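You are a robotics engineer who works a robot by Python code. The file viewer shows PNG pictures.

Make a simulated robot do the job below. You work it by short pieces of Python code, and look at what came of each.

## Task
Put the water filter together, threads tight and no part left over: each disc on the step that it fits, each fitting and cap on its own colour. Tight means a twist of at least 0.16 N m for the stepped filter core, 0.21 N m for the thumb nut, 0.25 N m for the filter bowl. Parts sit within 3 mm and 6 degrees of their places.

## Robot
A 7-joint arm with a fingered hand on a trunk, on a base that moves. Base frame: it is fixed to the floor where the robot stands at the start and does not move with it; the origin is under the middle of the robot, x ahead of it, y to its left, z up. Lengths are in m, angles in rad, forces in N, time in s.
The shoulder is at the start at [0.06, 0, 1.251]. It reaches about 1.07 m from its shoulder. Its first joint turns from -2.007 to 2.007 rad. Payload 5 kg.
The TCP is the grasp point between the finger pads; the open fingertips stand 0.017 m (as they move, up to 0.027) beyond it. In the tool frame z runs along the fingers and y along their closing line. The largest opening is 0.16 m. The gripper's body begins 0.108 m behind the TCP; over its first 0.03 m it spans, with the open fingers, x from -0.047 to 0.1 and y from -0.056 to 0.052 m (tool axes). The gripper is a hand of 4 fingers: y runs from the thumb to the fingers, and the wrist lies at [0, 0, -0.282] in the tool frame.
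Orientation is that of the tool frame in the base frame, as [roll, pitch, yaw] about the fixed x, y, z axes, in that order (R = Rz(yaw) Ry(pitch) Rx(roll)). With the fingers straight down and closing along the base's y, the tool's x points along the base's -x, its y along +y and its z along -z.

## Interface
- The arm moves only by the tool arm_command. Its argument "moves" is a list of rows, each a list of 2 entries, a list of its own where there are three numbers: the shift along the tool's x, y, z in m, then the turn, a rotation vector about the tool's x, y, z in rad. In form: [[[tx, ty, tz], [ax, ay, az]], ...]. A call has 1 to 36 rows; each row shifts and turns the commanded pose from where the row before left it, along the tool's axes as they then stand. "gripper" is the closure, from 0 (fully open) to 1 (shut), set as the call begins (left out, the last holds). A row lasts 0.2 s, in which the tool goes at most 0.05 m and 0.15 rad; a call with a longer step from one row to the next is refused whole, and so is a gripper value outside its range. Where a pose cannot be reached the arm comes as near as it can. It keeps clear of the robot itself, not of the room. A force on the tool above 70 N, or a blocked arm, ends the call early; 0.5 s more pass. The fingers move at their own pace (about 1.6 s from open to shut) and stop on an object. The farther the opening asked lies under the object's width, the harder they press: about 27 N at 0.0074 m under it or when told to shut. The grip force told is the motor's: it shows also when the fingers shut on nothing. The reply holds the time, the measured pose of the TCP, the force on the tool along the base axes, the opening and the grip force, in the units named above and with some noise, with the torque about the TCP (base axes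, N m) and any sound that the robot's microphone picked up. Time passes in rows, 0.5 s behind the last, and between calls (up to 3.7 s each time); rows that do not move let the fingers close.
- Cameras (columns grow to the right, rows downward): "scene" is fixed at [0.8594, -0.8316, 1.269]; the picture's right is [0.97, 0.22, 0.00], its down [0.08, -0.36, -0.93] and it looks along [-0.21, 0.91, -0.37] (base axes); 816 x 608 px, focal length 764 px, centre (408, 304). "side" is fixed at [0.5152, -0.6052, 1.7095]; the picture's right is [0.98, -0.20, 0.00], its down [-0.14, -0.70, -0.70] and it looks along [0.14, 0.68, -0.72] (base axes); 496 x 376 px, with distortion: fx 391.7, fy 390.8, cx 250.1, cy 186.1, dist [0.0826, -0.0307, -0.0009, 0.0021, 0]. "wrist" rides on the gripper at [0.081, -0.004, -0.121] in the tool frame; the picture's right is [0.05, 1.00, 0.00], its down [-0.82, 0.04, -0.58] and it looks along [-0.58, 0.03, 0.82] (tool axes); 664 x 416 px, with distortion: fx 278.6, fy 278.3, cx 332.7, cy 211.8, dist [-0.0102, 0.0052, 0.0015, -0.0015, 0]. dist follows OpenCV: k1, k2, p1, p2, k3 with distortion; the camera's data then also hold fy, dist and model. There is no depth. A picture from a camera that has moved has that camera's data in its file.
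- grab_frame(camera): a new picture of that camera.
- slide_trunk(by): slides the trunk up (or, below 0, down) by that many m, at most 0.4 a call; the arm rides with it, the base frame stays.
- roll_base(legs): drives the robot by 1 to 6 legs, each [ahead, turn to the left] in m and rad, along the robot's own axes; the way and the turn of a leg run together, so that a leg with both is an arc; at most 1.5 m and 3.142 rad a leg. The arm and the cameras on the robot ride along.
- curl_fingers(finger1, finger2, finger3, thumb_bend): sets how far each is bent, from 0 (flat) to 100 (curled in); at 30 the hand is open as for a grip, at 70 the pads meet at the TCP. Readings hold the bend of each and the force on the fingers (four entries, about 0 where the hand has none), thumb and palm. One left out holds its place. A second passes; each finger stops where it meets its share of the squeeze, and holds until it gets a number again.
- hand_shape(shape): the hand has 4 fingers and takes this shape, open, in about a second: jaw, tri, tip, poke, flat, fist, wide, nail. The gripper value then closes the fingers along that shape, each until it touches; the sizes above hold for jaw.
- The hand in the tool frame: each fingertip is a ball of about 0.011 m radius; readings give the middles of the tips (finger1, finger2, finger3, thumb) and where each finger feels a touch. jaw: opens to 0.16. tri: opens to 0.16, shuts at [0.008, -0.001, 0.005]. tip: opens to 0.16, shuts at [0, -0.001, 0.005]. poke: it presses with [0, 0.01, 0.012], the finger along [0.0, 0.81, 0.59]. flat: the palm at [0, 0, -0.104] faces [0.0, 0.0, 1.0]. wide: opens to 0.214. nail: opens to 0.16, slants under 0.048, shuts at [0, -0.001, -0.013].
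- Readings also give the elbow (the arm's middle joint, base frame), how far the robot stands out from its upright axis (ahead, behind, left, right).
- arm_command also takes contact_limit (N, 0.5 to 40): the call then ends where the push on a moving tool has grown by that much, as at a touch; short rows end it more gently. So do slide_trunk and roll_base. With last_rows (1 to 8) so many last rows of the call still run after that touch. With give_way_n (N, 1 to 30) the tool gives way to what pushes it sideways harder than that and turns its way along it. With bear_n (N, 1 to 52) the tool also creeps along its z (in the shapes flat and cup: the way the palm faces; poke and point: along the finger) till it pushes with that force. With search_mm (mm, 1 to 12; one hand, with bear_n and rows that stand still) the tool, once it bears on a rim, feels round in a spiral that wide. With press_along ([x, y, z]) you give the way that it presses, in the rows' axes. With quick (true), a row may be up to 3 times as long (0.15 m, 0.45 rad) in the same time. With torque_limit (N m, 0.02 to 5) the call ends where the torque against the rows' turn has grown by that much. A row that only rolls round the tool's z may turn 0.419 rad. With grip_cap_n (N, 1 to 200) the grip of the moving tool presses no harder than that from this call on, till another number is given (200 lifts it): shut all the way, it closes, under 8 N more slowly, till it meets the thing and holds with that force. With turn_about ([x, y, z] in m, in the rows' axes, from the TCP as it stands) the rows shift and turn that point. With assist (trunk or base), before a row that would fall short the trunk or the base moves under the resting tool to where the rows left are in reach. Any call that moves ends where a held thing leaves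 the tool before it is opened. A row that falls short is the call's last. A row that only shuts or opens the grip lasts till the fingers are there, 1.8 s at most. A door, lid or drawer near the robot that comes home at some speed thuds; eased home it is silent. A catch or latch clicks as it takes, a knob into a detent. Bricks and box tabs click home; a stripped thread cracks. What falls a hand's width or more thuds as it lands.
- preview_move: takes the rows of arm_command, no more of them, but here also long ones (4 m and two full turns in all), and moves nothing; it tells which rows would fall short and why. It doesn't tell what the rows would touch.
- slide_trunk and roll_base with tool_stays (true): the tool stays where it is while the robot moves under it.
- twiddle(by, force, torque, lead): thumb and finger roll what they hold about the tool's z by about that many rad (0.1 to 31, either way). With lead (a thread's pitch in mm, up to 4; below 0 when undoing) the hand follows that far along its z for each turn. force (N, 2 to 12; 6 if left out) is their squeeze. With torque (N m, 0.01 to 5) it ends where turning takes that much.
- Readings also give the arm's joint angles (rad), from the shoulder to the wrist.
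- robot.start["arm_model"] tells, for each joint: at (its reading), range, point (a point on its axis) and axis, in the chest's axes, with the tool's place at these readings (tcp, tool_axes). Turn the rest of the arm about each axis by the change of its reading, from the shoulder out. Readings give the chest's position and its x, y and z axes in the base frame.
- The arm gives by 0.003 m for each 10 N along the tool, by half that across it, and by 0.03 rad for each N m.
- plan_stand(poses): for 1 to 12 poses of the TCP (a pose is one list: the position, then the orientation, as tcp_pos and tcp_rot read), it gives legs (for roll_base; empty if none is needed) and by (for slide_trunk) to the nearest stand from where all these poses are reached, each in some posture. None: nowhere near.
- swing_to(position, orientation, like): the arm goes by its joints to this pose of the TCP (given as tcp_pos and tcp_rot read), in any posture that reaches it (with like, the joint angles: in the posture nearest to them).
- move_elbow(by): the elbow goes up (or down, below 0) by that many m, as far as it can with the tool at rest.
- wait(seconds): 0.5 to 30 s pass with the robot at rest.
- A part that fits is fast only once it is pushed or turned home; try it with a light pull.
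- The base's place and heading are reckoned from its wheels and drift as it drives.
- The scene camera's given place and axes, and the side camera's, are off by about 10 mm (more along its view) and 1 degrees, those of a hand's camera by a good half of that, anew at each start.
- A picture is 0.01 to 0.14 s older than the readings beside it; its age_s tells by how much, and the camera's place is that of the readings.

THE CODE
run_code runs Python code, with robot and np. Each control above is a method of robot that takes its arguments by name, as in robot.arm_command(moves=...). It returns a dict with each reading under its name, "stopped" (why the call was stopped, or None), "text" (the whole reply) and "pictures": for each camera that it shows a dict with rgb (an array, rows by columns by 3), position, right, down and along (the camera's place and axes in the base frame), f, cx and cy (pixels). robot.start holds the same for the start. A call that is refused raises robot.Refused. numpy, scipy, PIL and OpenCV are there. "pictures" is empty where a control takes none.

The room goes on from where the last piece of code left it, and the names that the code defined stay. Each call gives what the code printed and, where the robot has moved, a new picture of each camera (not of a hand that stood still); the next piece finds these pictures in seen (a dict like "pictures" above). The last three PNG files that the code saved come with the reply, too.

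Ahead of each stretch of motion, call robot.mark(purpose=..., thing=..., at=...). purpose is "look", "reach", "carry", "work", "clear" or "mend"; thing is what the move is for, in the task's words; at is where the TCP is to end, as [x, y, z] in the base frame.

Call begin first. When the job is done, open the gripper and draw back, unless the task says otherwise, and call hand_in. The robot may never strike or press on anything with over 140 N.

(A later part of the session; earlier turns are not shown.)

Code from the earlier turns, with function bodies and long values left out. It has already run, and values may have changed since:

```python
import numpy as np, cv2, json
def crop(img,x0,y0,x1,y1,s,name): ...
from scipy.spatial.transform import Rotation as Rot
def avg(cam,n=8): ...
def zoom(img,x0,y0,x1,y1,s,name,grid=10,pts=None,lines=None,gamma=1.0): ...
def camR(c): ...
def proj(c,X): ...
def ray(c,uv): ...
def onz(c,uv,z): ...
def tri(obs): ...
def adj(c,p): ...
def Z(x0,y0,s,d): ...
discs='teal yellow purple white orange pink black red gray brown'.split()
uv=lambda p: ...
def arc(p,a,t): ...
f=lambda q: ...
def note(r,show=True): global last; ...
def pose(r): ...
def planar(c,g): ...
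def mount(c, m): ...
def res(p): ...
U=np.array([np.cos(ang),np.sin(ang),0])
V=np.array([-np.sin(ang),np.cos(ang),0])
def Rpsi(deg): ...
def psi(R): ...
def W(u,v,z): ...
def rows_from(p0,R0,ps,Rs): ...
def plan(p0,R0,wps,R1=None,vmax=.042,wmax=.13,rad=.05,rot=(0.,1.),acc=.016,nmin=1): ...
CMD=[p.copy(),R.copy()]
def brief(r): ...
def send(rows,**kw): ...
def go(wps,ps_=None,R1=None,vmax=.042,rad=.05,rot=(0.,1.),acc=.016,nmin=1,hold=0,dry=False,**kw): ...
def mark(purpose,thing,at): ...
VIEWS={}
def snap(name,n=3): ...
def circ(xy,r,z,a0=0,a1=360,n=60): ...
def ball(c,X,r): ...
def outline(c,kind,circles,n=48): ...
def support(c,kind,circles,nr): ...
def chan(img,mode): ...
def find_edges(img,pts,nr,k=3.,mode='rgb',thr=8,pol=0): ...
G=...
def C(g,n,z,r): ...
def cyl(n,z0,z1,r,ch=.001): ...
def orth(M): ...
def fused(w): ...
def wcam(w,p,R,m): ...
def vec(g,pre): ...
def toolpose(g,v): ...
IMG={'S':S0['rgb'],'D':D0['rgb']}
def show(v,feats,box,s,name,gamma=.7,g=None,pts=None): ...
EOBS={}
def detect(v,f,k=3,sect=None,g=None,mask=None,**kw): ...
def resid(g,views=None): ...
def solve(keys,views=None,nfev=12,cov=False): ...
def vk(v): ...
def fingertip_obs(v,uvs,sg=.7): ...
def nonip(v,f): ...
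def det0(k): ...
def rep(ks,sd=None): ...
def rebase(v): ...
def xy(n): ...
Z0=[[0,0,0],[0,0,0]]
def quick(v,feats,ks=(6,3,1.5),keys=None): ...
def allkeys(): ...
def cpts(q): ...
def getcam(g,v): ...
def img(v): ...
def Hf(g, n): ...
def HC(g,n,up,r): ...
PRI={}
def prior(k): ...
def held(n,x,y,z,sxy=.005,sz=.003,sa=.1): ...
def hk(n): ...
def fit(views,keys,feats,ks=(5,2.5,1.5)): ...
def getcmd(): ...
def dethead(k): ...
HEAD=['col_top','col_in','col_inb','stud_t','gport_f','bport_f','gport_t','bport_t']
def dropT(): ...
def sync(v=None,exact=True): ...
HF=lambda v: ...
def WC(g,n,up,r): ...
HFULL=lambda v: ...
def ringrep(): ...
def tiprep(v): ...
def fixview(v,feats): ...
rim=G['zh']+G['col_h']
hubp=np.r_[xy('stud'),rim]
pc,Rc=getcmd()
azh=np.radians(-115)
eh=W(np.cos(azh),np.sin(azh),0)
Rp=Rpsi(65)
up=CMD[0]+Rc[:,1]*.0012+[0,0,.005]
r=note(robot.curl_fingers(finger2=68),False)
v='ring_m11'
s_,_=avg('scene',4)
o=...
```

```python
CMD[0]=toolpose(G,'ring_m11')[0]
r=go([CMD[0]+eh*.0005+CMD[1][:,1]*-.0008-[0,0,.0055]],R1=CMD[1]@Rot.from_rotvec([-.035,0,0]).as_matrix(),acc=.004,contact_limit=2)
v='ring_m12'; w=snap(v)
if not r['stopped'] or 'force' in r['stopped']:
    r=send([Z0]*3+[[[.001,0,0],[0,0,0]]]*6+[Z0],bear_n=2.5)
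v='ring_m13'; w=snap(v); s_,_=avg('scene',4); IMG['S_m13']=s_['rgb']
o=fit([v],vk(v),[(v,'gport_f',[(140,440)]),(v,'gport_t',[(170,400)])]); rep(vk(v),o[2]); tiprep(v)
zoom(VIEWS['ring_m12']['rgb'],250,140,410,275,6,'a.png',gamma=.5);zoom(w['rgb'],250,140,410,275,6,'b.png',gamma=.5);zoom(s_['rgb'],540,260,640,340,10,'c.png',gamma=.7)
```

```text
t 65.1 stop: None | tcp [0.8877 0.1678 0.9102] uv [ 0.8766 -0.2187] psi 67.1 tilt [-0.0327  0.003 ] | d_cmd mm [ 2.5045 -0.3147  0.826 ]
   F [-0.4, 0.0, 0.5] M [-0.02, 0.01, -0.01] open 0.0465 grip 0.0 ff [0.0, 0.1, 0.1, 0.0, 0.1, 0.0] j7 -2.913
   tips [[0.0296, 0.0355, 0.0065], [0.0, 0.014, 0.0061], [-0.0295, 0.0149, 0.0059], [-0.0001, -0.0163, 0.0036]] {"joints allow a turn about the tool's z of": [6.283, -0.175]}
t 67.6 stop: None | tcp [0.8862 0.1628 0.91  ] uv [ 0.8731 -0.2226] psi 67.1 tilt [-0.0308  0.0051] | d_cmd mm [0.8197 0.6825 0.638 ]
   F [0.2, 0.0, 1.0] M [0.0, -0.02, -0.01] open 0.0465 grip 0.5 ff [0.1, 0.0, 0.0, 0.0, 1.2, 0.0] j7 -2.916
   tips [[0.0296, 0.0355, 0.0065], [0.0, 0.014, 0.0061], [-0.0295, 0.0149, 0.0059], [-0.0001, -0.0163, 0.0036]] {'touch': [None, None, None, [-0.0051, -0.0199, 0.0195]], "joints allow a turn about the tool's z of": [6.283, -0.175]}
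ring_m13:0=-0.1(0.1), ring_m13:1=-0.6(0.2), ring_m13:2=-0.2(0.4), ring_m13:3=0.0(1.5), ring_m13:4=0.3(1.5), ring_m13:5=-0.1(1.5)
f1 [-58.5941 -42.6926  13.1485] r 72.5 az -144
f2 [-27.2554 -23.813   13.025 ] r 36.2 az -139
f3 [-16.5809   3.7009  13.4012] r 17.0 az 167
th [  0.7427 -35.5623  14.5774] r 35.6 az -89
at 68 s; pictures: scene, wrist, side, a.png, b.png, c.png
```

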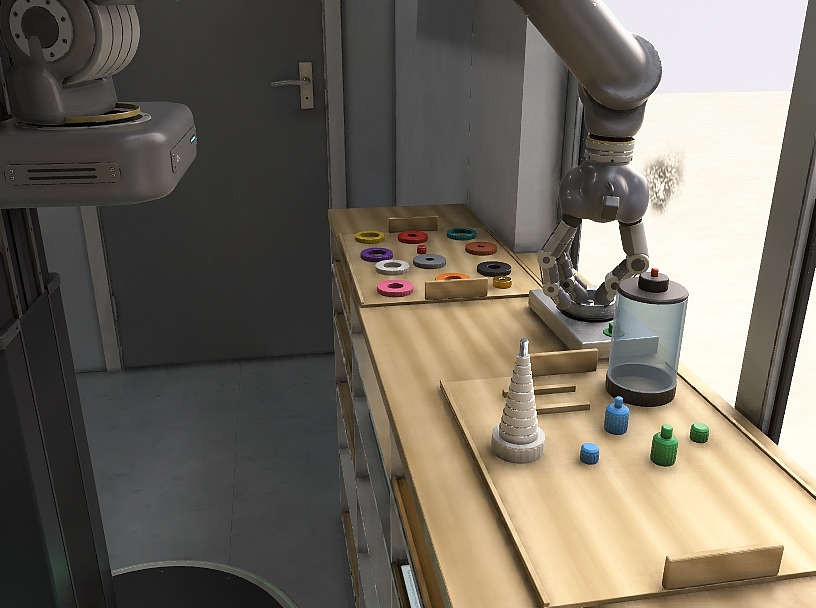

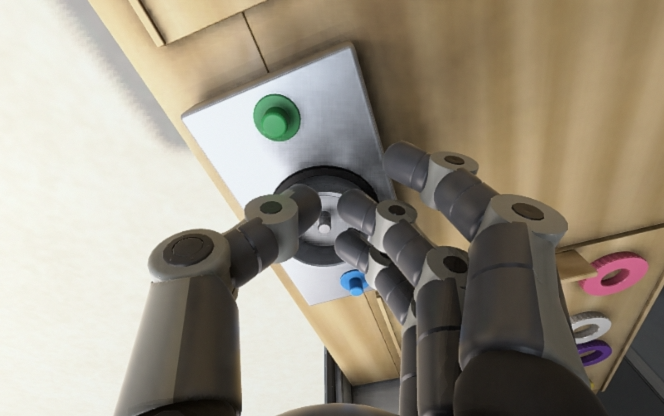

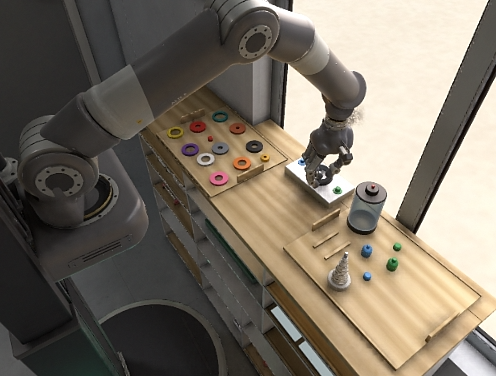

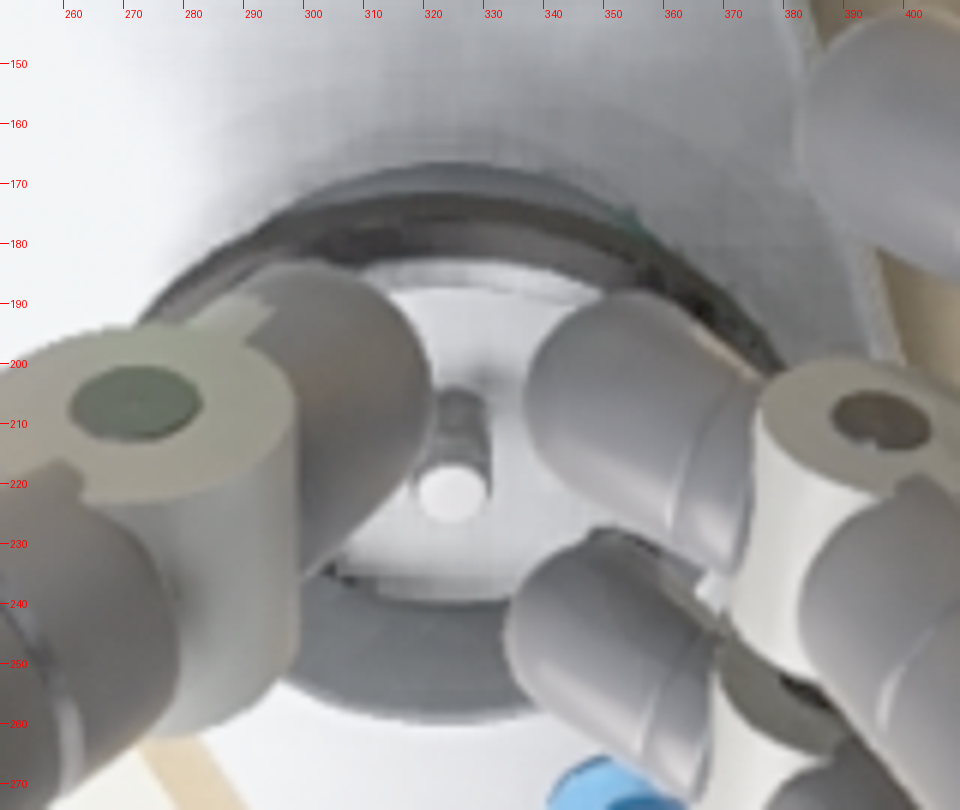

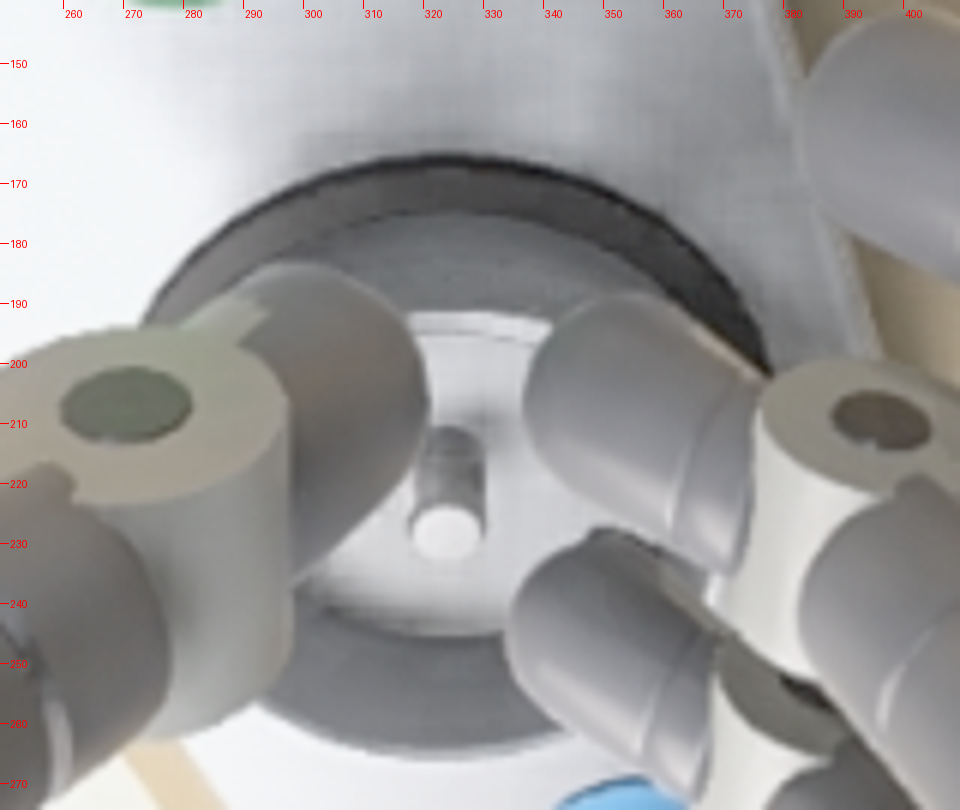

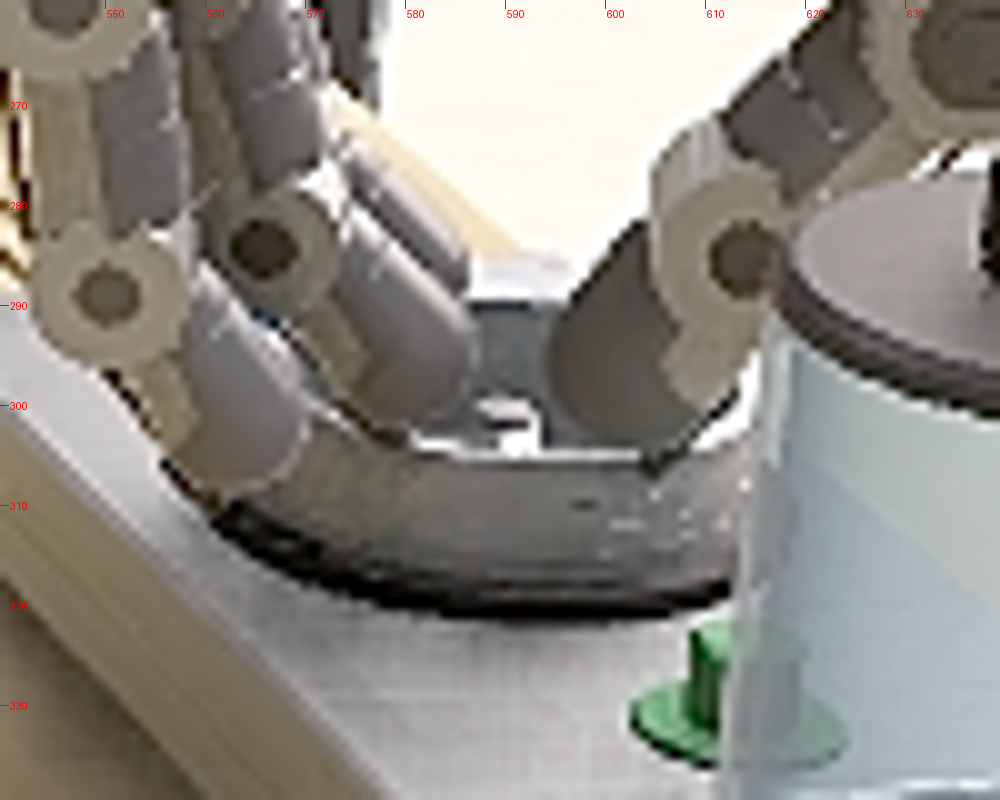

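```python
def chain(base,tip,phi,L1,L2,L3,sg):
    # planar chain in (y,z); sg=+1 finger, -1 thumb
    dip=tip+L3*np.array([sg*np.sin(phi),-np.cos(phi)]); d=dip-base; D=min(np.linalg.norm(d),L1+L2-1e-4)
    A=np.arccos(np.clip((L1*L1+D*D-L2*L2)/(2*L1*D),-1,1)); th=np.arctan2(d[0],d[1])+sg*A
    return [base,base+L1*np.array([np.sin(th),np.cos(th)]),dip,tip]
def handballs(shape,op,squeezed=False):
    S=[]
    def add(ch,x,r,name):
        for i in range(3):
            for t in np.linspace(0,1,7):
                q=ch[i]*(1-t)+ch[i+1]*t; S.append((x,q[0],q[1],r[i]*(1-t)+r[i+1]*t,name))
    yf=op/2+.011; yt=-op/2-.013
    nail=shape=='nail' and op<.048
    zf=-.012 if nail else .006; zt_=-.014 if nail else .004
    pf=np.radians(68 if nail else np.interp(yf,[.011,.0376,.091],[49,38,-10])); pt=np.radians(90 if nail else np.interp(-yt,[.013,.0467,.093],[43,30,0]))
    cf=chain(np.array([.027,-.107]),np.array([yf,zf]),pf,.062,.044,.029,1)
    add(cf,0,[.013,.013,.0125,.011],'f2')
    nl=lambda tip,ph,sg,a,b:tip+a*np.array([-sg*np.sin(ph),np.cos(ph)])+b*np.array([sg*np.cos(ph),np.sin(ph)])
    q=nl(cf[3],pf,1,.006,.007); S.append((0,q[0],q[1],.003,'f2'))
    for x,nm in((.03,'f1'),(-.03,'f3')):
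        if shape=='jaw': add(cf,x,[.013,.013,.0125,.011],nm)
        else:
            add(chain(np.array([.027,-.107]),np.array([.124,-.013]),np.radians(-42),.062,.044,.029,1),x,[.013,.013,.0125,.011],nm)
            if squeezed: add(chain(np.array([.027,-.107]),np.array([.104,.001]),np.radians(-20),.062,.044,.029,1),x,[.013,.013,.0125,.011],nm)
    ct=chain(np.array([-.037,-.107]),np.array([yt,zt_]),pt,.068,.040,.032,-1); add(ct,0,[.017,.016,.014,.012],'th')
    for x in(-.005,.005):
        S.append((x,*ct[1],.015,'th'));S.append((x,*ct[2],.0125,'th')); q=nl(ct[3],pt,-1,.008,.01); S.append((x,q[0],q[1],.003,'th'))
    for x in(-.025,0,.025):
        for y in(-.035,0,.03):
            for z in(-.129,-.16): S.append((x,y,z,.025,'body'))
    for z in(-.135,-.16): S.append((-.048,.03,z,.014,'box'))
    for y in(-.012,.006):
        S.append((.09,y,-.126,.014,'cam'));S.append((.1,y,-.143,.014,'cam'))
    for z in(-.2,-.24,-.282): S.append((0,0,z,.05 if z>-.26 else .062,'wrist'))
    return np.array([s[:4] for s in S]),[s[4] for s in S]
def cylD(P,c,r,z0,z1):
    a=np.linalg.norm(P[:,:2]-c,axis=1)-r; b=np.maximum(z0-P[:,2],P[:,2]-z1); return np.hypot(np.maximum(a,0),np.maximum(b,0))+np.minimum(np.maximum(a,b),0)
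def boxD(P,lo,hi):
    Q=uv(P); d=np.maximum(np.array(lo)-Q,Q-np.array(hi)); return np.linalg.norm(np.maximum(d,0),axis=1)+np.minimum(d.max(1),0)
OBJ={}
def setobj(n,c,z,prof): OBJ[n]=[(np.array(c),r,z+a,z+b) for r,a,b in prof]
COREP=[(.0268,0,.019)]+[(.0192-.00145*i,0,.019+.0086*(i+1)) for i in range(10)]+[(.004,0,.1235)]
BOWLP=[(.040,0,.128),(.0175,0,.142),(.004,0,.151)]; FITP=[(.0116,0,.0265),(.005,0,.037)]; CAPP=[(.0088,0,.0142)]
zt=G['zt']
setobj('core',xy('core'),zt,COREP);setobj('bowl',xy('vent'),zt,BOWLP)
for n in('bfit','gfit'): setobj(n,xy(n),zt,FITP)
for n in('bcap','gcap'): setobj(n,xy(n),zt,CAPP)
for n in discs: setobj(n,xy(n),zt,[(.029,0,.0088)])
setobj('nut',xy('nut'),zt,[(.015,0,.012)]);setobj('rcap',xy('rcap'),zt,[(.008,0,.014)])
setobj('collar',xy('stud'),G['zh'],[(.0345,0,.0227),(.0414,0,.0036)])
for n in('bport','gport'): setobj(n,xy(n),G['zh'],[(.007,0,.0137)])
Sc_,Dc_=getcam(G,'S'),getcam(G,'D')
print('handles',uv(onz(Sc_,[(389,232),(437,230),(425,299),(486,296),(531,375),(596,371),(665,586),(780,575)],zt-.001)))
print('wall',uv(onz(Sc_,[(465,204),(516,252),(556,250)],zt-.004)),uv(onz(Dc_,[(252,125),(270,118)],zt-.004)))
hu,hv=uv(hubp)[0,:2]; print(hu,hv)
for n in ['core','vent','bfit','gfit','bcap','gcap','bport','gport']+discs+['nut','rcap']: print(n,uv(np.r_[xy(n),0])[0,:2],end='; ')
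BOX={'pane':((.981,-2,0),(2,2,3)),'post':((.955,-.51,0),(2,-.42,3)),'wall':((.893,.152,0),(2,2,3)),'plate':((hu-.053,hv-.097,0),(hu+.053,hv+.097,G['zh'])),
     'h1':((.685,.315,0),(.79,.327,zt+.03)),'h2':((.68,-.053,0),(.78,-.041,zt+.03)),'h3':((.735,-.332,0),(.84,-.32,zt+.03)),'h4':((.728,-.70,0),(.83,-.688,zt+.03))}
def clear(p,R,shape,op,skip=(),squeezed=False,top=3):
    B,nm=handballs(shape,op,squeezed); P=p+B[:,:3]@R.T; out=[]
    for n,L in OBJ.items():
        if n in skip: continue
        d=np.min([cylD(P,*c) for c in L],0)-B[:,3]; i=d.argmin(); out.append((round(d[i]*1e3,1),n,nm[i]))
    for n,(lo,hi) in BOX.items():
        if n in skip: continue
        d=boxD(P,lo,hi)-B[:,3]; i=d.argmin(); out.append((round(d[i]*1e3,1),n,nm[i]))
    out.sort(); return [(float(a),b,c) for a,b,c in out[:top]]
def scan(p,shape,op,skip,rng=range(-110,91,10),squeezed=True):
    for a in rng: print(a,clear(p,Rpsi(a),shape,op,skip,squeezed,2))
print('\ngfit');scan(np.r_[xy('gfit'),zt+.023],'tip',.034,['gfit'],range(-90,51,15))
print('gport');scan(np.r_[xy('gport'),G['zh']+.024],'tip',.034,['gport','plate'],range(20,71,10))
print('bfit');scan(np.r_[xy('bfit'),zt+.023],'tip',.034,['gfit','bfit'],range(10,71,10))
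print('bport');scan(np.r_[xy('bport'),G['zh']+.024],'tip',.034,['bport','plate'],range(0,71,10))
```

```text
handles [[ 0.687   0.3235  0.8455]
 [ 0.7845  0.3193  0.8455]
 [ 0.6802 -0.0483  0.8455]
 [ 0.777  -0.0538  0.8455]
 [ 0.7548 -0.3253  0.8455]
 [ 0.8386 -0.3304  0.8455]
 [ 0.7356 -0.695   0.8455]
 [ 0.8334 -0.7012  0.8455]]
wall [[0.8975 0.523  0.8425]
 [0.8981 0.1604 0.8425]
 [0.9755 0.1579 0.8425]] [[0.893  0.164  0.8425]
 [0.972  0.1586 0.8425]]
0.8861952637984878 -0.1937109772540333
core [ 0.6838 -0.4823]; vent [ 0.868 -0.388]; bfit [ 0.8007 -0.4651]; gfit [ 0.8216 -0.5295]; bcap [ 0.7485 -0.5152]; gcap [ 0.8786 -0.4997]; bport [ 0.8862 -0.1151]; gport [ 0.8872 -0.2712]; teal [0.8214 0.2695]; yellow [0.6414 0.281 ]; purple [0.6378 0.171 ]; white [0.6538 0.0988]; orange [0.7389 0.0109]; pink [ 0.6401 -0.0038]; black [0.8221 0.0558]; red [0.7226 0.2643]; gray [0.7231 0.1163]; brown [0.833 0.172]; nut [ 0.8153 -0.0133]; rcap [0.7216 0.1767]; 
gfit
-90 [(-1.6, 'post', 'f1'), (18.2, 'gcap', 'f2')]
-75 [(6.4, 'post', 'f3'), (12.3, 'gcap', 'f2')]
-60 [(-0.0, 'post', 'f3'), (10.6, 'gcap', 'f2')]
-45 [(-12.7, 'bowl', 'f1'), (13.5, 'post', 'f3')]
-30 [(-29.3, 'bowl', 'f1'), (20.7, 'gcap', 'f2')]
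-15 [(-18.0, 'bowl', 'f3'), (16.4, 'bfit', 'f2')]
0 [(-27.1, 'bowl', 'f3'), (7.0, 'bfit', 'f2')]
15 [(0.3, 'bowl', 'f3'), (2.5, 'bfit', 'f2')]
30 [(4.5, 'bfit', 'f2'), (28.3, 'bowl', 'f3')]
45 [(5.9, 'core', 'f1'), (12.4, 'bfit', 'f2')]
gport
20 [(-10.7, 'collar', 'f3'), (4.6, 'bowl', 'th')]
30 [(-8.3, 'collar', 'f3'), (16.7, 'bowl', 'th')]
40 [(1.6, 'collar', 'f3'), (26.1, 'pane', 'th')]
50 [(13.6, 'collar', 'f3'), (17.4, 'pane', 'th')]
60 [(10.5, 'pane', 'th'), (18.9, 'collar', 'f2')]
70 [(5.7, 'pane', 'th'), (17.4, 'bowl', 'cam')]
bfit
10 [(-3.4, 'bowl', 'f3'), (-2.7, 'h3', 'f3')]
20 [(-2.3, 'h3', 'f3'), (6.5, 'bowl', 'f3')]
30 [(1.3, 'h3', 'f3'), (13.8, 'bowl', 'f3')]
40 [(8.8, 'h3', 'f3'), (19.0, 'bowl', 'f3')]
50 [(19.3, 'bowl', 'body'), (21.6, 'h3', 'f3')]
60 [(7.3, 'core', 'f1'), (19.0, 'bowl', 'body')]
70 [(-8.0, 'core', 'f1'), (13.8, 'bowl', 'body')]
bport
0 [(-2.9, 'collar', 'th'), (30.6, 'nut', 'f1')]
10 [(-2.1, 'collar', 'th'), (22.7, 'nut', 'f1')]
20 [(0.4, 'collar', 'th'), (21.5, 'nut', 'f1')]
30 [(4.4, 'collar', 'th'), (20.7, 'h2', 'f1')]
40 [(9.2, 'collar', 'th'), (10.9, 'h2', 'f1')]
50 [(13.4, 'h2', 'f1'), (13.9, 'collar', 'th')]
60 [(11.5, 'pane', 'th'), (19.3, 'collar', 'th')]
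70 [(6.7, 'pane', 'th'), (12.7, 'h2', 'f3')]
at 68 s; pictures: none, as the robot has not moved
```

```python
class Halt(Exception): pass
HAND=dict(shape='jaw',op=.01,skip=[])
def pathclear(ps,Rs,shape,op,skip=(),squeezed=False,p0=None):
    best={}
    pp=[CMD[0] if p0 is None else p0]+list(ps); RR=[CMD[1]]+list(Rs)
    for i in range(1,len(pp)):
        for t in(.33,.67,1):
            o=op(i-1+t) if callable(op) else op
            for d,n,part in clear(pp[i-1]*(1-t)+pp[i]*t,RR[i],shape,o,skip,squeezed,4):
                if n not in best or d<best[n][0]: best[n]=(d,n,part,i)
    return sorted(best.values())[:4]
def go(wps,ps_=None,R1=None,vmax=.042,rad=.05,rot=(0.,1.),acc=.014,nmin=1,hold=0,dry=False,chk=None,ok=False,**kw):
    if ps_ is not None: R1=Rpsi(ps_)
    ps,Rs=plan(CMD[0],CMD[1],wps,R1,vmax=vmax,rad=rad,rot=rot,acc=acc,nmin=nmin)
    rows=rows_from(CMD[0],CMD[1],ps,Rs)+[[[0,0,0],[0,0,0]]]*hold
    if chk:
        c=pathclear(ps,Rs,*chk); print(len(rows),'rows; clearance',c)
        if c[0][0]<1 and not dry and not ok: raise Halt('path too close')
    if dry or chk:
        q=robot.preview_move(moves=rows)['text'].split('\n')[0]; print(q)
        if dry: return
        if 'every row' not in q: raise Halt(q)
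    r=send(rows,**kw)
    if r['stopped'] and not('contact_limit' in kw and 'force on the tool changed' in r['stopped']): raise Halt(r['stopped'])
    return r
CMD[0],CMD[1]=getcmd()
t=W(.80,-.235,.965)
mark('clear','sealing ring',t)
try:
    r=go([CMD[0]+[0,0,.03],t],40,chk=('jaw',.008,['collar']),rot=(.1,1))
except Halt as e:
    print('halt',e)
    if 'left the tool' in str(e):
        CMD[0],CMD[1]=getcmd(); r=go([np.r_[CMD[0][:2],.945],t],40,chk=('jaw',.008,['collar']))
    else: raise
print(clear(CMD[0],CMD[1],'tip',.16))
r=note(robot.hand_shape(shape='tip'),False); brief(r)
v='tip0'; w=snap(v)
show(v,HEAD,(250,60,600,330),3,'a.png')
tg=np.r_[xy('gfit'),.912]
go([np.r_[CMD[0][:2],1.035],np.r_[tg[:2],1.035],tg],35,rad=.07,dry=True,chk=('tip',lambda i:max(.034,.16-.02*i)))
```

```text
7 rows; clearance [(22.9, 'plate', 'th', 1), (27.1, 'pane', 'th', 1), (28.4, 'gport', 'th', 1), (54.6, 'bowl', 'th', 6)]
every row is in reach
t 69.5 stop: None | tcp [0.8253 0.1204 0.9648] uv [ 0.8001 -0.2357] psi 40.2 tilt [0.0027 0.002 ] | d_cmd mm [ 0.3207 -0.5718 -0.2   ]
   F [-0.3, -0.1, -0.2] M [0.01, 0.03, 0.0] open 0.0465 grip 0.1 ff [0.0, 0.0, 0.0, 0.0, 0.0, 0.0] j7 -2.44
   tips [[0.0296, 0.0355, 0.0065], [0.0, 0.014, 0.0061], [-0.0295, 0.0149, 0.0059], [-0.0008, -0.0179, 0.0049]] {"joints allow a turn about the tool's z of": [6.283, -0.873]}
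[(28.1, 'bowl', 'th'), (75.7, 'gport', 'th'), (75.9, 'h3', 'th')]
t 70.4 stop: None | tcp [0.8249 0.1206 0.9649] uv [ 0.7998 -0.2353] psi 40.2 tilt [0.0027 0.0043] | d_cmd mm [-0.0793 -0.3718 -0.1   ]
   F [0.0, -0.2, 0.6] M [-0.03, -0.01, -0.01] open 0.1602 grip 0.1 ff [0.1, 0.0, 0.0, 0.0, 0.1, 0.1] j7 -2.442
   tips [[0.0306, 0.1181, -0.008], [0.0, 0.0887, 0.0074], [-0.0299, 0.1224, -0.0122], [0.0002, -0.0885, 0.0067]] {}
13 rows; clearance [(21.2, 'gfit', 'f2', 13), (28.9, 'bowl', 'th', 5), (31.6, 'bfit', 'f2', 13), (34.0, 'core', 'f1', 13)]
every row is in reach
at 70 s; pictures: scene, wrist, side, a.png
```

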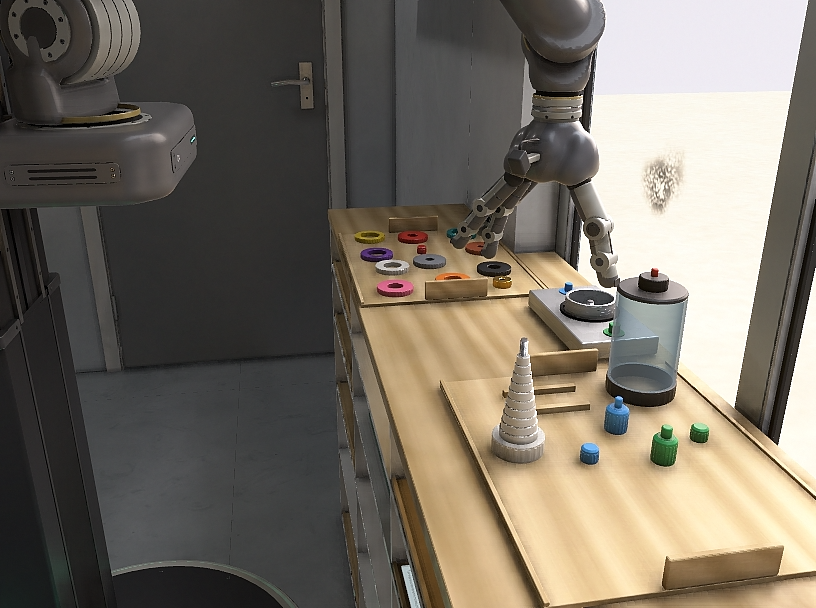

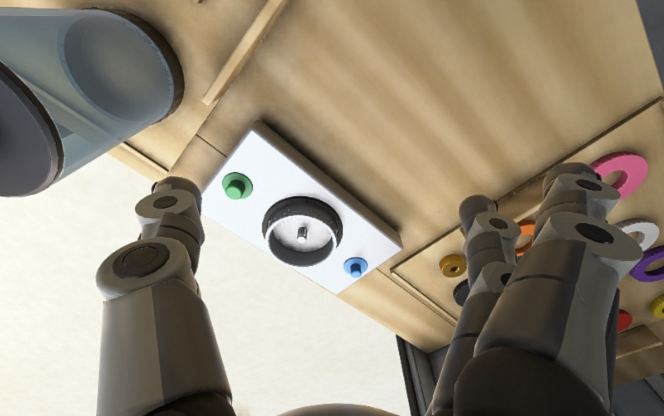

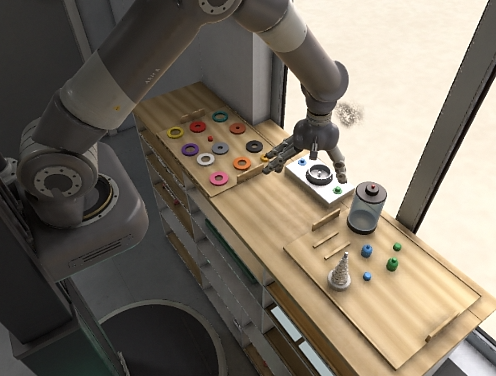

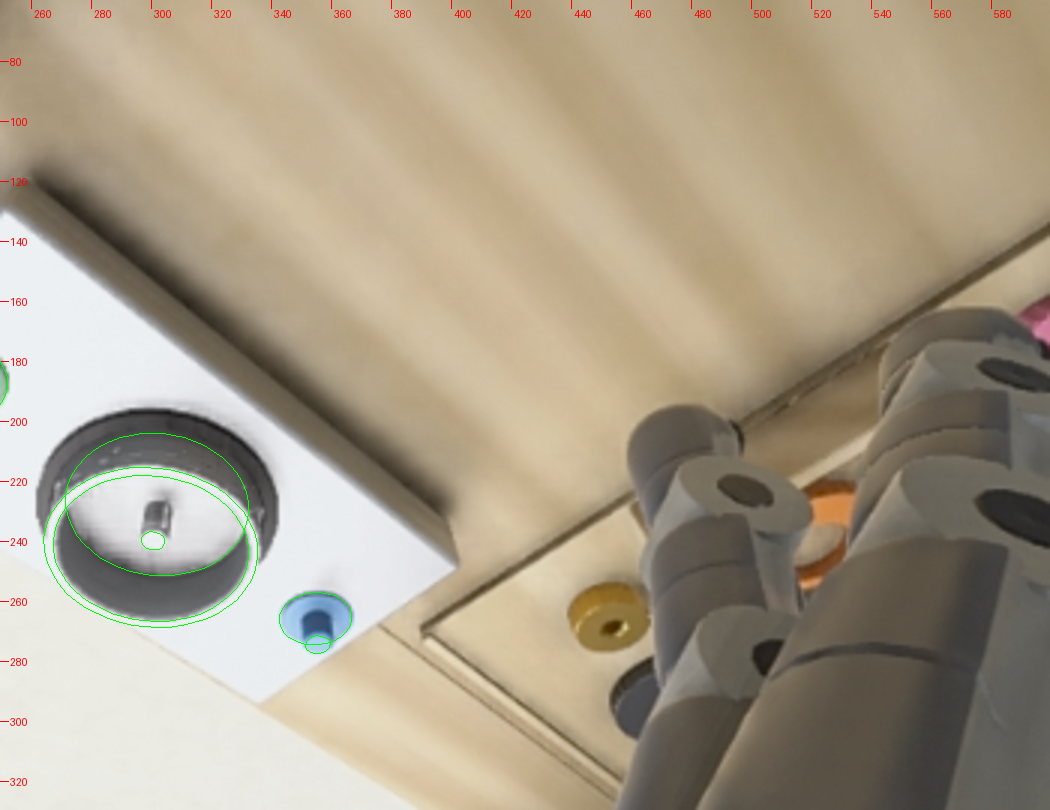

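```python
v='tip0'; s_,_=avg('scene',3); IMG['S_t0']=s_['rgb']
o=fit([v],vk(v),[(v,'gport_f',[(140,440)]),(v,'bport_f',[(130,400)]),(v,'col_in',[(10,170)]),(v,'bowl_sk',[(-50,60)])],ks=(3,1.5)); rep(vk(v),o[2])
G['wr_a']=G['wr_b']=0;G['wr_z']=G['zh'];PRI['wr_z']=(G['zh'],.004)
o=fit([v,'S_t0'],hk('wr'),[(v,'wr_o',[(160,380)]),('S_t0','wr_o',[(70,190)])],ks=(3,1.5)); rep(hk('wr')+['zh'],o[2])
for k in [k for k in EOBS if k[1].startswith('wr_')]: del EOBS[k]
mark('reach','green fitting',np.r_[xy('gfit'),zt+.023])
r=go([np.r_[CMD[0][:2],1.035],np.r_[tg[:2],1.035],tg],35,rad=.07,gripper=1-.035/.16,grip_cap_n=20)
v='gf0'; w=snap(v)
o=fit([v],vk(v),[(v,'gfit',None,dict(mask=nonip(v,'gfit'))),(v,'gcap')],ks=(4,2)); rep(vk(v),o[2])
show(v,['gfit','gcap','bfit','bcap'],(160,20,560,300),3,'a.png')
print(toolpose(G,v)[0]-CMD[0])
```

```text
tip0:0=0.2(0.2), tip0:1=0.0(0.2), tip0:2=0.3(0.2), tip0:3=0.5(1.2), tip0:4=-0.5(1.4), tip0:5=-0.9(0.8)
wr_x=886.1(0.2), wr_y=194.9(0.2), wr_z=868.6(0.7), wr_a=9.3(17.8), wr_b=-4.4(8.2), zh=868.0
t 73.5 stop: None | tcp [ 0.9676 -0.1372  0.9103] uv [ 0.8216 -0.5292] psi 35.1 tilt [ 0.     -0.0012] | d_cmd mm [-0.1542  0.3173 -1.7   ]
   F [0.0, 0.2, 0.2] M [-0.01, -0.02, 0.0] open 0.034 grip 0.0 ff [0.1, 0.0, 0.0, 0.0, 0.0, 0.0] j7 -2.913
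   tips [[0.0301, 0.1188, -0.0095], [-0.0014, 0.0272, 0.0056], [-0.03, 0.1245, -0.014], [-0.0002, -0.0306, 0.0045]] {"joints allow a turn about the tool's z of": [6.283, -0.175]}
gf0:0=-0.6(0.2), gf0:1=0.3(0.2), gf0:2=0.7(0.4), gf0:3=0.2(1.5), gf0:4=0.1(1.5), gf0:5=0.4(1.3)
[-0.0009  0.0005 -0.0011]
at 74 s; pictures: scene, wrist, side, a.png
```

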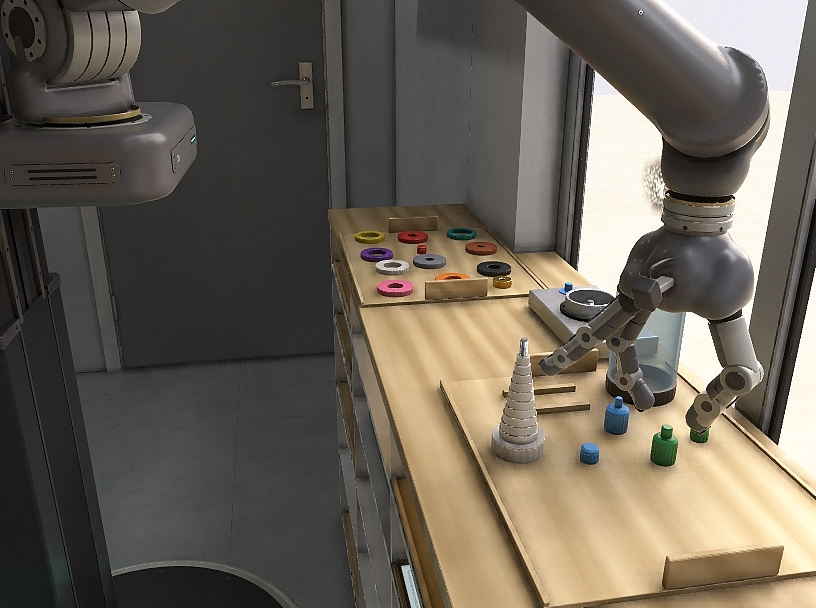

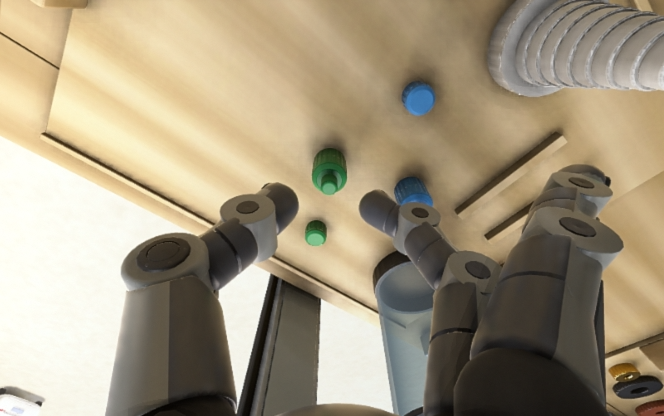

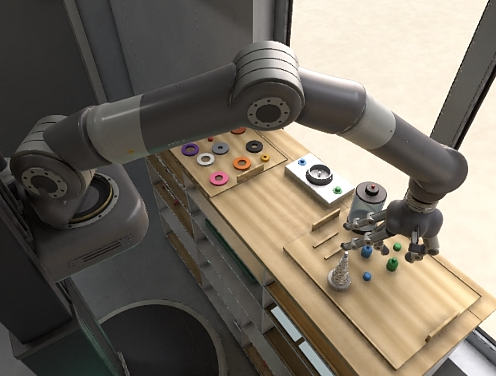

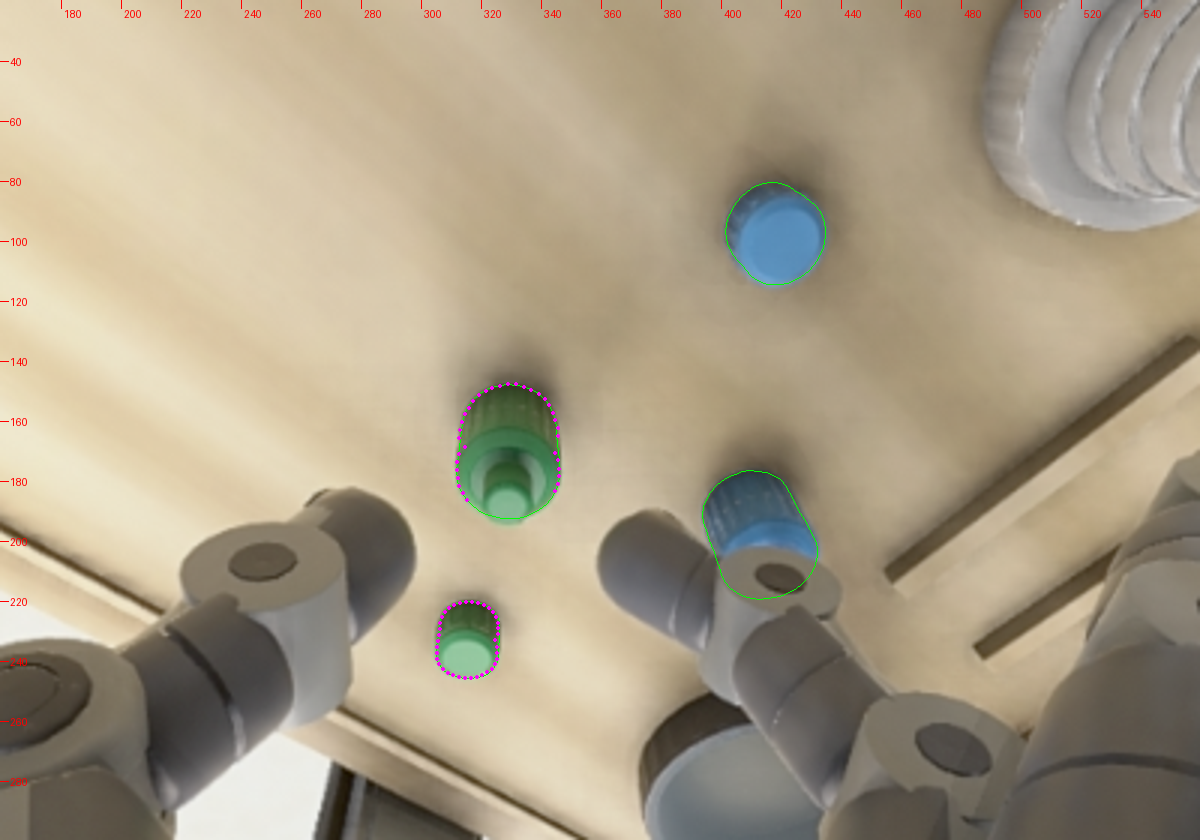

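```python
CMD[0]=toolpose(G,'gf0')[0]
Rp=Rpsi(35); t=np.r_[xy('gfit'),zt+.023]-Rp@np.array([-.0004,-.0007,0])
r=go([t],35,acc=.01,chk=('tip',.034,['gfit']))
v='gf1'; w=snap(v)
o=fit([v],vk(v),[(v,'gfit',None,dict(mask=nonip(v,'gfit'))),(v,'bcap'),(v,'gcap',[(20,160)])],ks=(3,1.5)); p,R=toolpose(G,v); print('fitting in tool',R.T@(np.r_[xy('gfit'),zt]-p)*1e3)
show(v,['gfit','gcap','bfit','bcap'],(240,90,460,290),5,'a.png')
r=send([Z0],gripper=1-.017/.16)
v='gf2'; w=snap(v); zoom(w['rgb'],240,120,420,280,6,'b.png',gamma=.6)
```

```text
4 rows; clearance [(6.4, 'bfit', 'f2', 4), (22.7, 'core', 'f1', 4), (35.0, 'bcap', 'f2', 4), (36.4, 'bowl', 'f3', 1)]
every row is in reach
t 74.7 stop: None | tcp [ 0.9676 -0.1374  0.8707] uv [ 0.8215 -0.5293] psi 35.1 tilt [ 0.     -0.0012] | d_cmd mm [0.652  0.1096 1.2392]
   F [-0.7, 0.6, 0.5] M [-0.03, 0.03, -0.01] open 0.0336 grip 0.1 ff [0.1, 0.1, 0.0, 0.1, 0.0, 0.0] j7 -2.89
   tips [[0.0302, 0.1247, -0.0146], [0.0005, 0.0276, 0.0058], [-0.03, 0.1245, -0.014], [0.0004, -0.0302, 0.0036]] {"joints allow a turn about the tool's z of": [6.283, -0.175]}
fitting in tool [-0.7786 -0.9181 23.5652]
t 76.0 stop: None | tcp [ 0.9677 -0.1377  0.871 ] uv [ 0.8215 -0.5296] psi 35.2 tilt [ 0.0009 -0.0017] | d_cmd mm [ 0.752  -0.1904  1.5392]
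   F [0.3, -0.9, 0.7] M [0.01, -0.02, 0.0] open 0.0206 grip 14.9 ff [0.0, 13.2, 0.0, 0.0, 13.3, 0.0] j7 -2.89
   tips [[0.0308, 0.1112, -0.0056], [-0.0003, 0.02, 0.0049], [-0.0293, 0.1109, -0.0021], [0.0004, -0.0206, 0.0027]] {'mean force': [-0.02, 0.06, 0.06], 'touch': [None, [0.0002, 0.0128, 0.0066], None, [-0.0003, -0.0127, 0.0044]], "joints allow a turn about the tool's z of": [6.283, -0.175]}
at 76 s; pictures: scene, wrist, side, a.png, b.png
```

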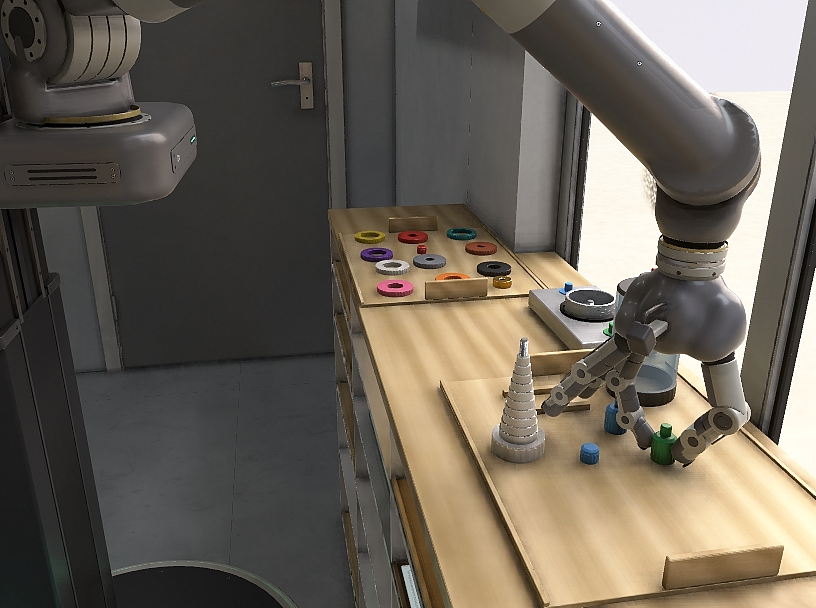

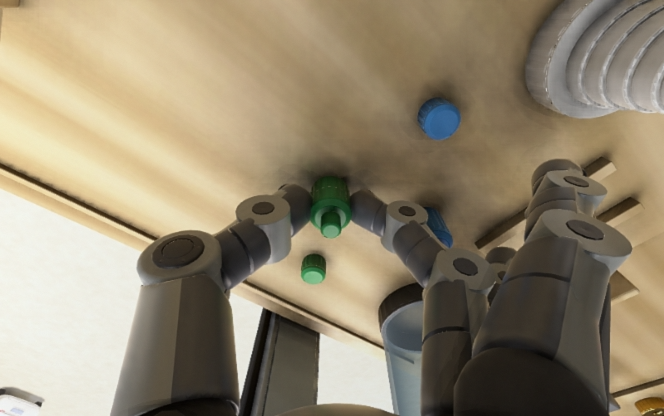

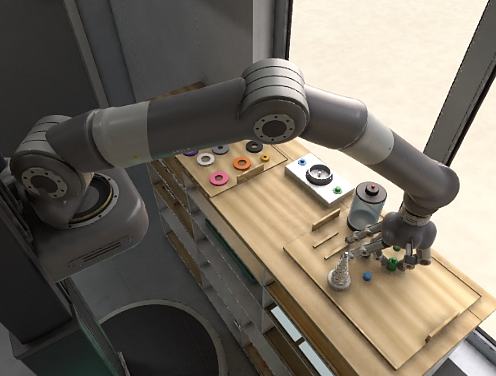

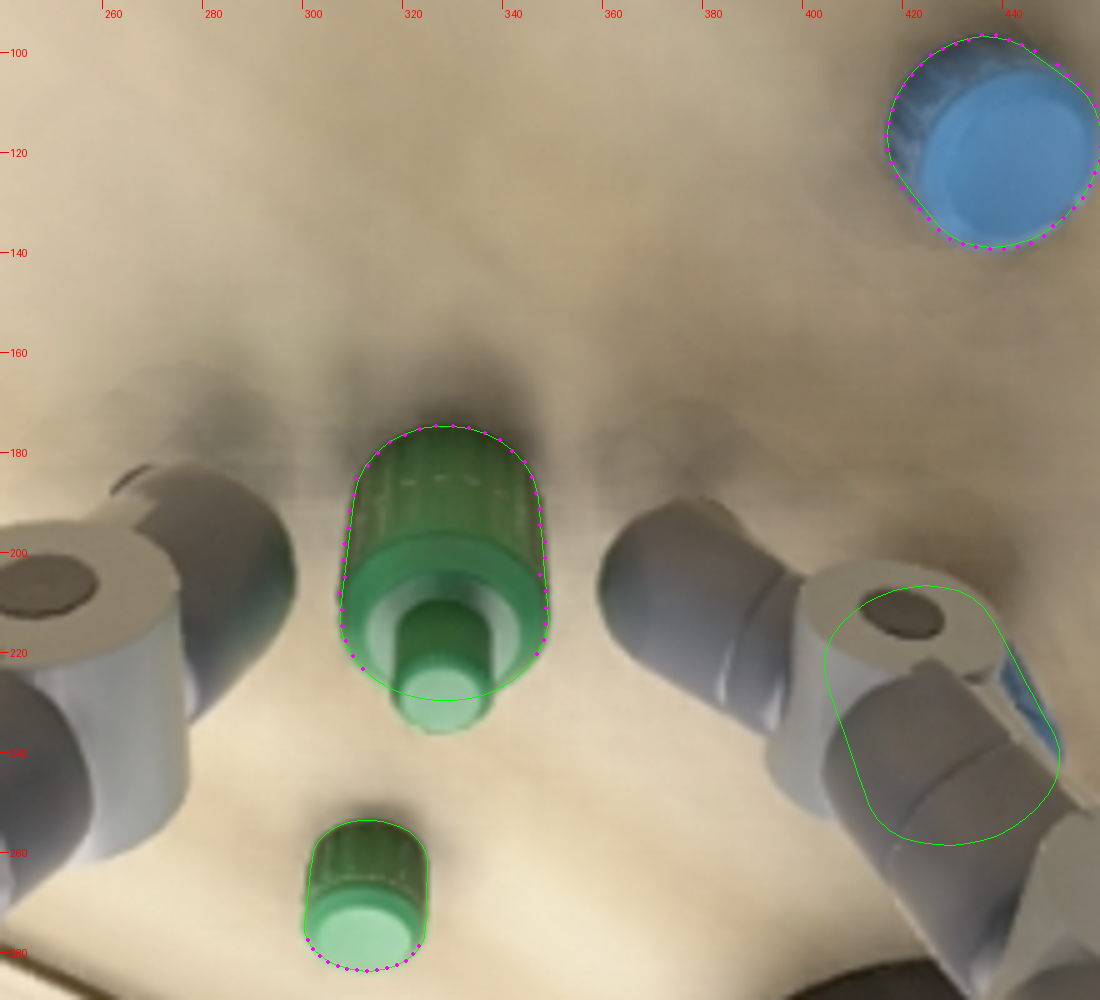

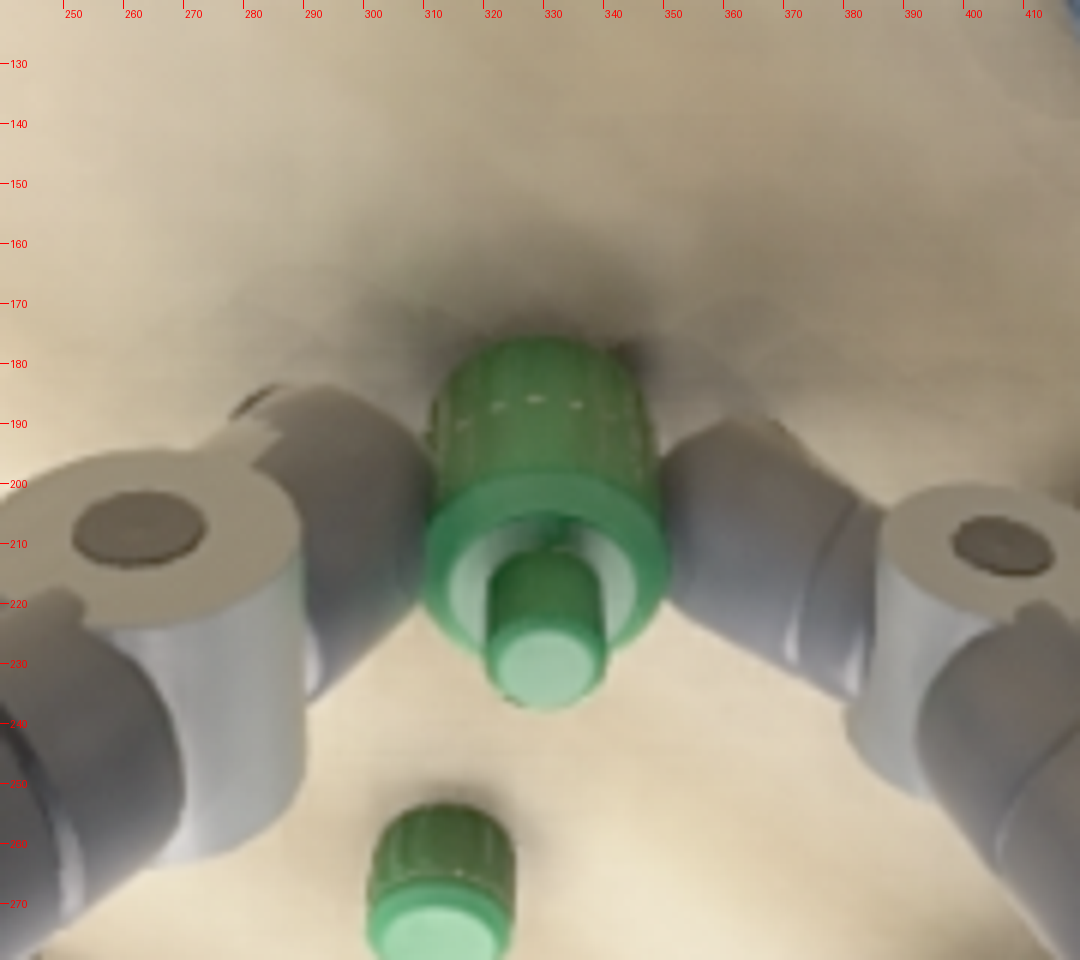

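```python
del OBJ['gfit']
Rp=Rpsi(52); t=np.r_[xy('gport'),G['zh']+G['port_H']+.009]-Rp@np.array([-.0005,0,.023])
mark('carry','green fitting',np.r_[xy('gport'),G['zh']+.024])
via=W(.84,-.285,1.035)
r=go([np.r_[CMD[0][:2],1.035],via,np.r_[t[:2],.985],t],52,rad=.06,chk=('tip',.0206,[],True),rot=(.35,.85))
v='gf3'; w=snap(v); s_,_=avg('scene',3); IMG['S_gf3']=s_['rgb']
o=fit([v],vk(v),[(v,'gport_f',[(170,370)]),(v,'bport_f'),(v,'stud_t'),(v,'col_in',[(10,170)])],ks=(3,1.5)); rep(vk(v),o[2]); print(toolpose(G,v)[0]-CMD[0])
show(v,HEAD,(240,130,480,330),5,'a.png'); zoom(s_['rgb'],540,250,700,360,7,'b.png',gamma=.7)
```

```text
15 rows; clearance [(11.6, 'bfit', 'f2', 1), (18.6, 'gport', 'f2', 15), (19.2, 'pane', 'th', 14), (20.0, 'bowl', 'th', 9)]
every row is in reach
t 79.6 stop: None | tcp [0.9201 0.1233 0.915 ] uv [ 0.8874 -0.2727] psi 52.2 tilt [-0.0024  0.0057] | d_cmd mm [ 0.8701 -0.719   1.4208]
   F [-1.0, 0.2, -0.2] M [-0.01, -0.04, 0.0] open 0.0197 grip 9.7 ff [0.0, 8.7, 0.0, 0.1, 8.5, 0.0] j7 -2.73
   tips [[0.0295, 0.095, 0.0054], [0.0008, 0.0197, 0.006], [-0.03, 0.0951, 0.0039], [0.0002, -0.0224, 0.004]] {'touch': [None, [0.0, 0.012, 0.0058], None, [0.0004, -0.0121, 0.0046]], "joints allow a turn about the tool's z of": [6.283, -0.349]}
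gf3:0=-0.1(0.1), gf3:1=-0.0(0.2), gf3:2=0.2(0.2), gf3:3=-0.2(1.3), gf3:4=-0.7(1.4), gf3:5=-1.0(0.9)
[ 0.0004 -0.0009  0.0013]
at 80 s; pictures: scene, wrist, side, a.png, b.png
```

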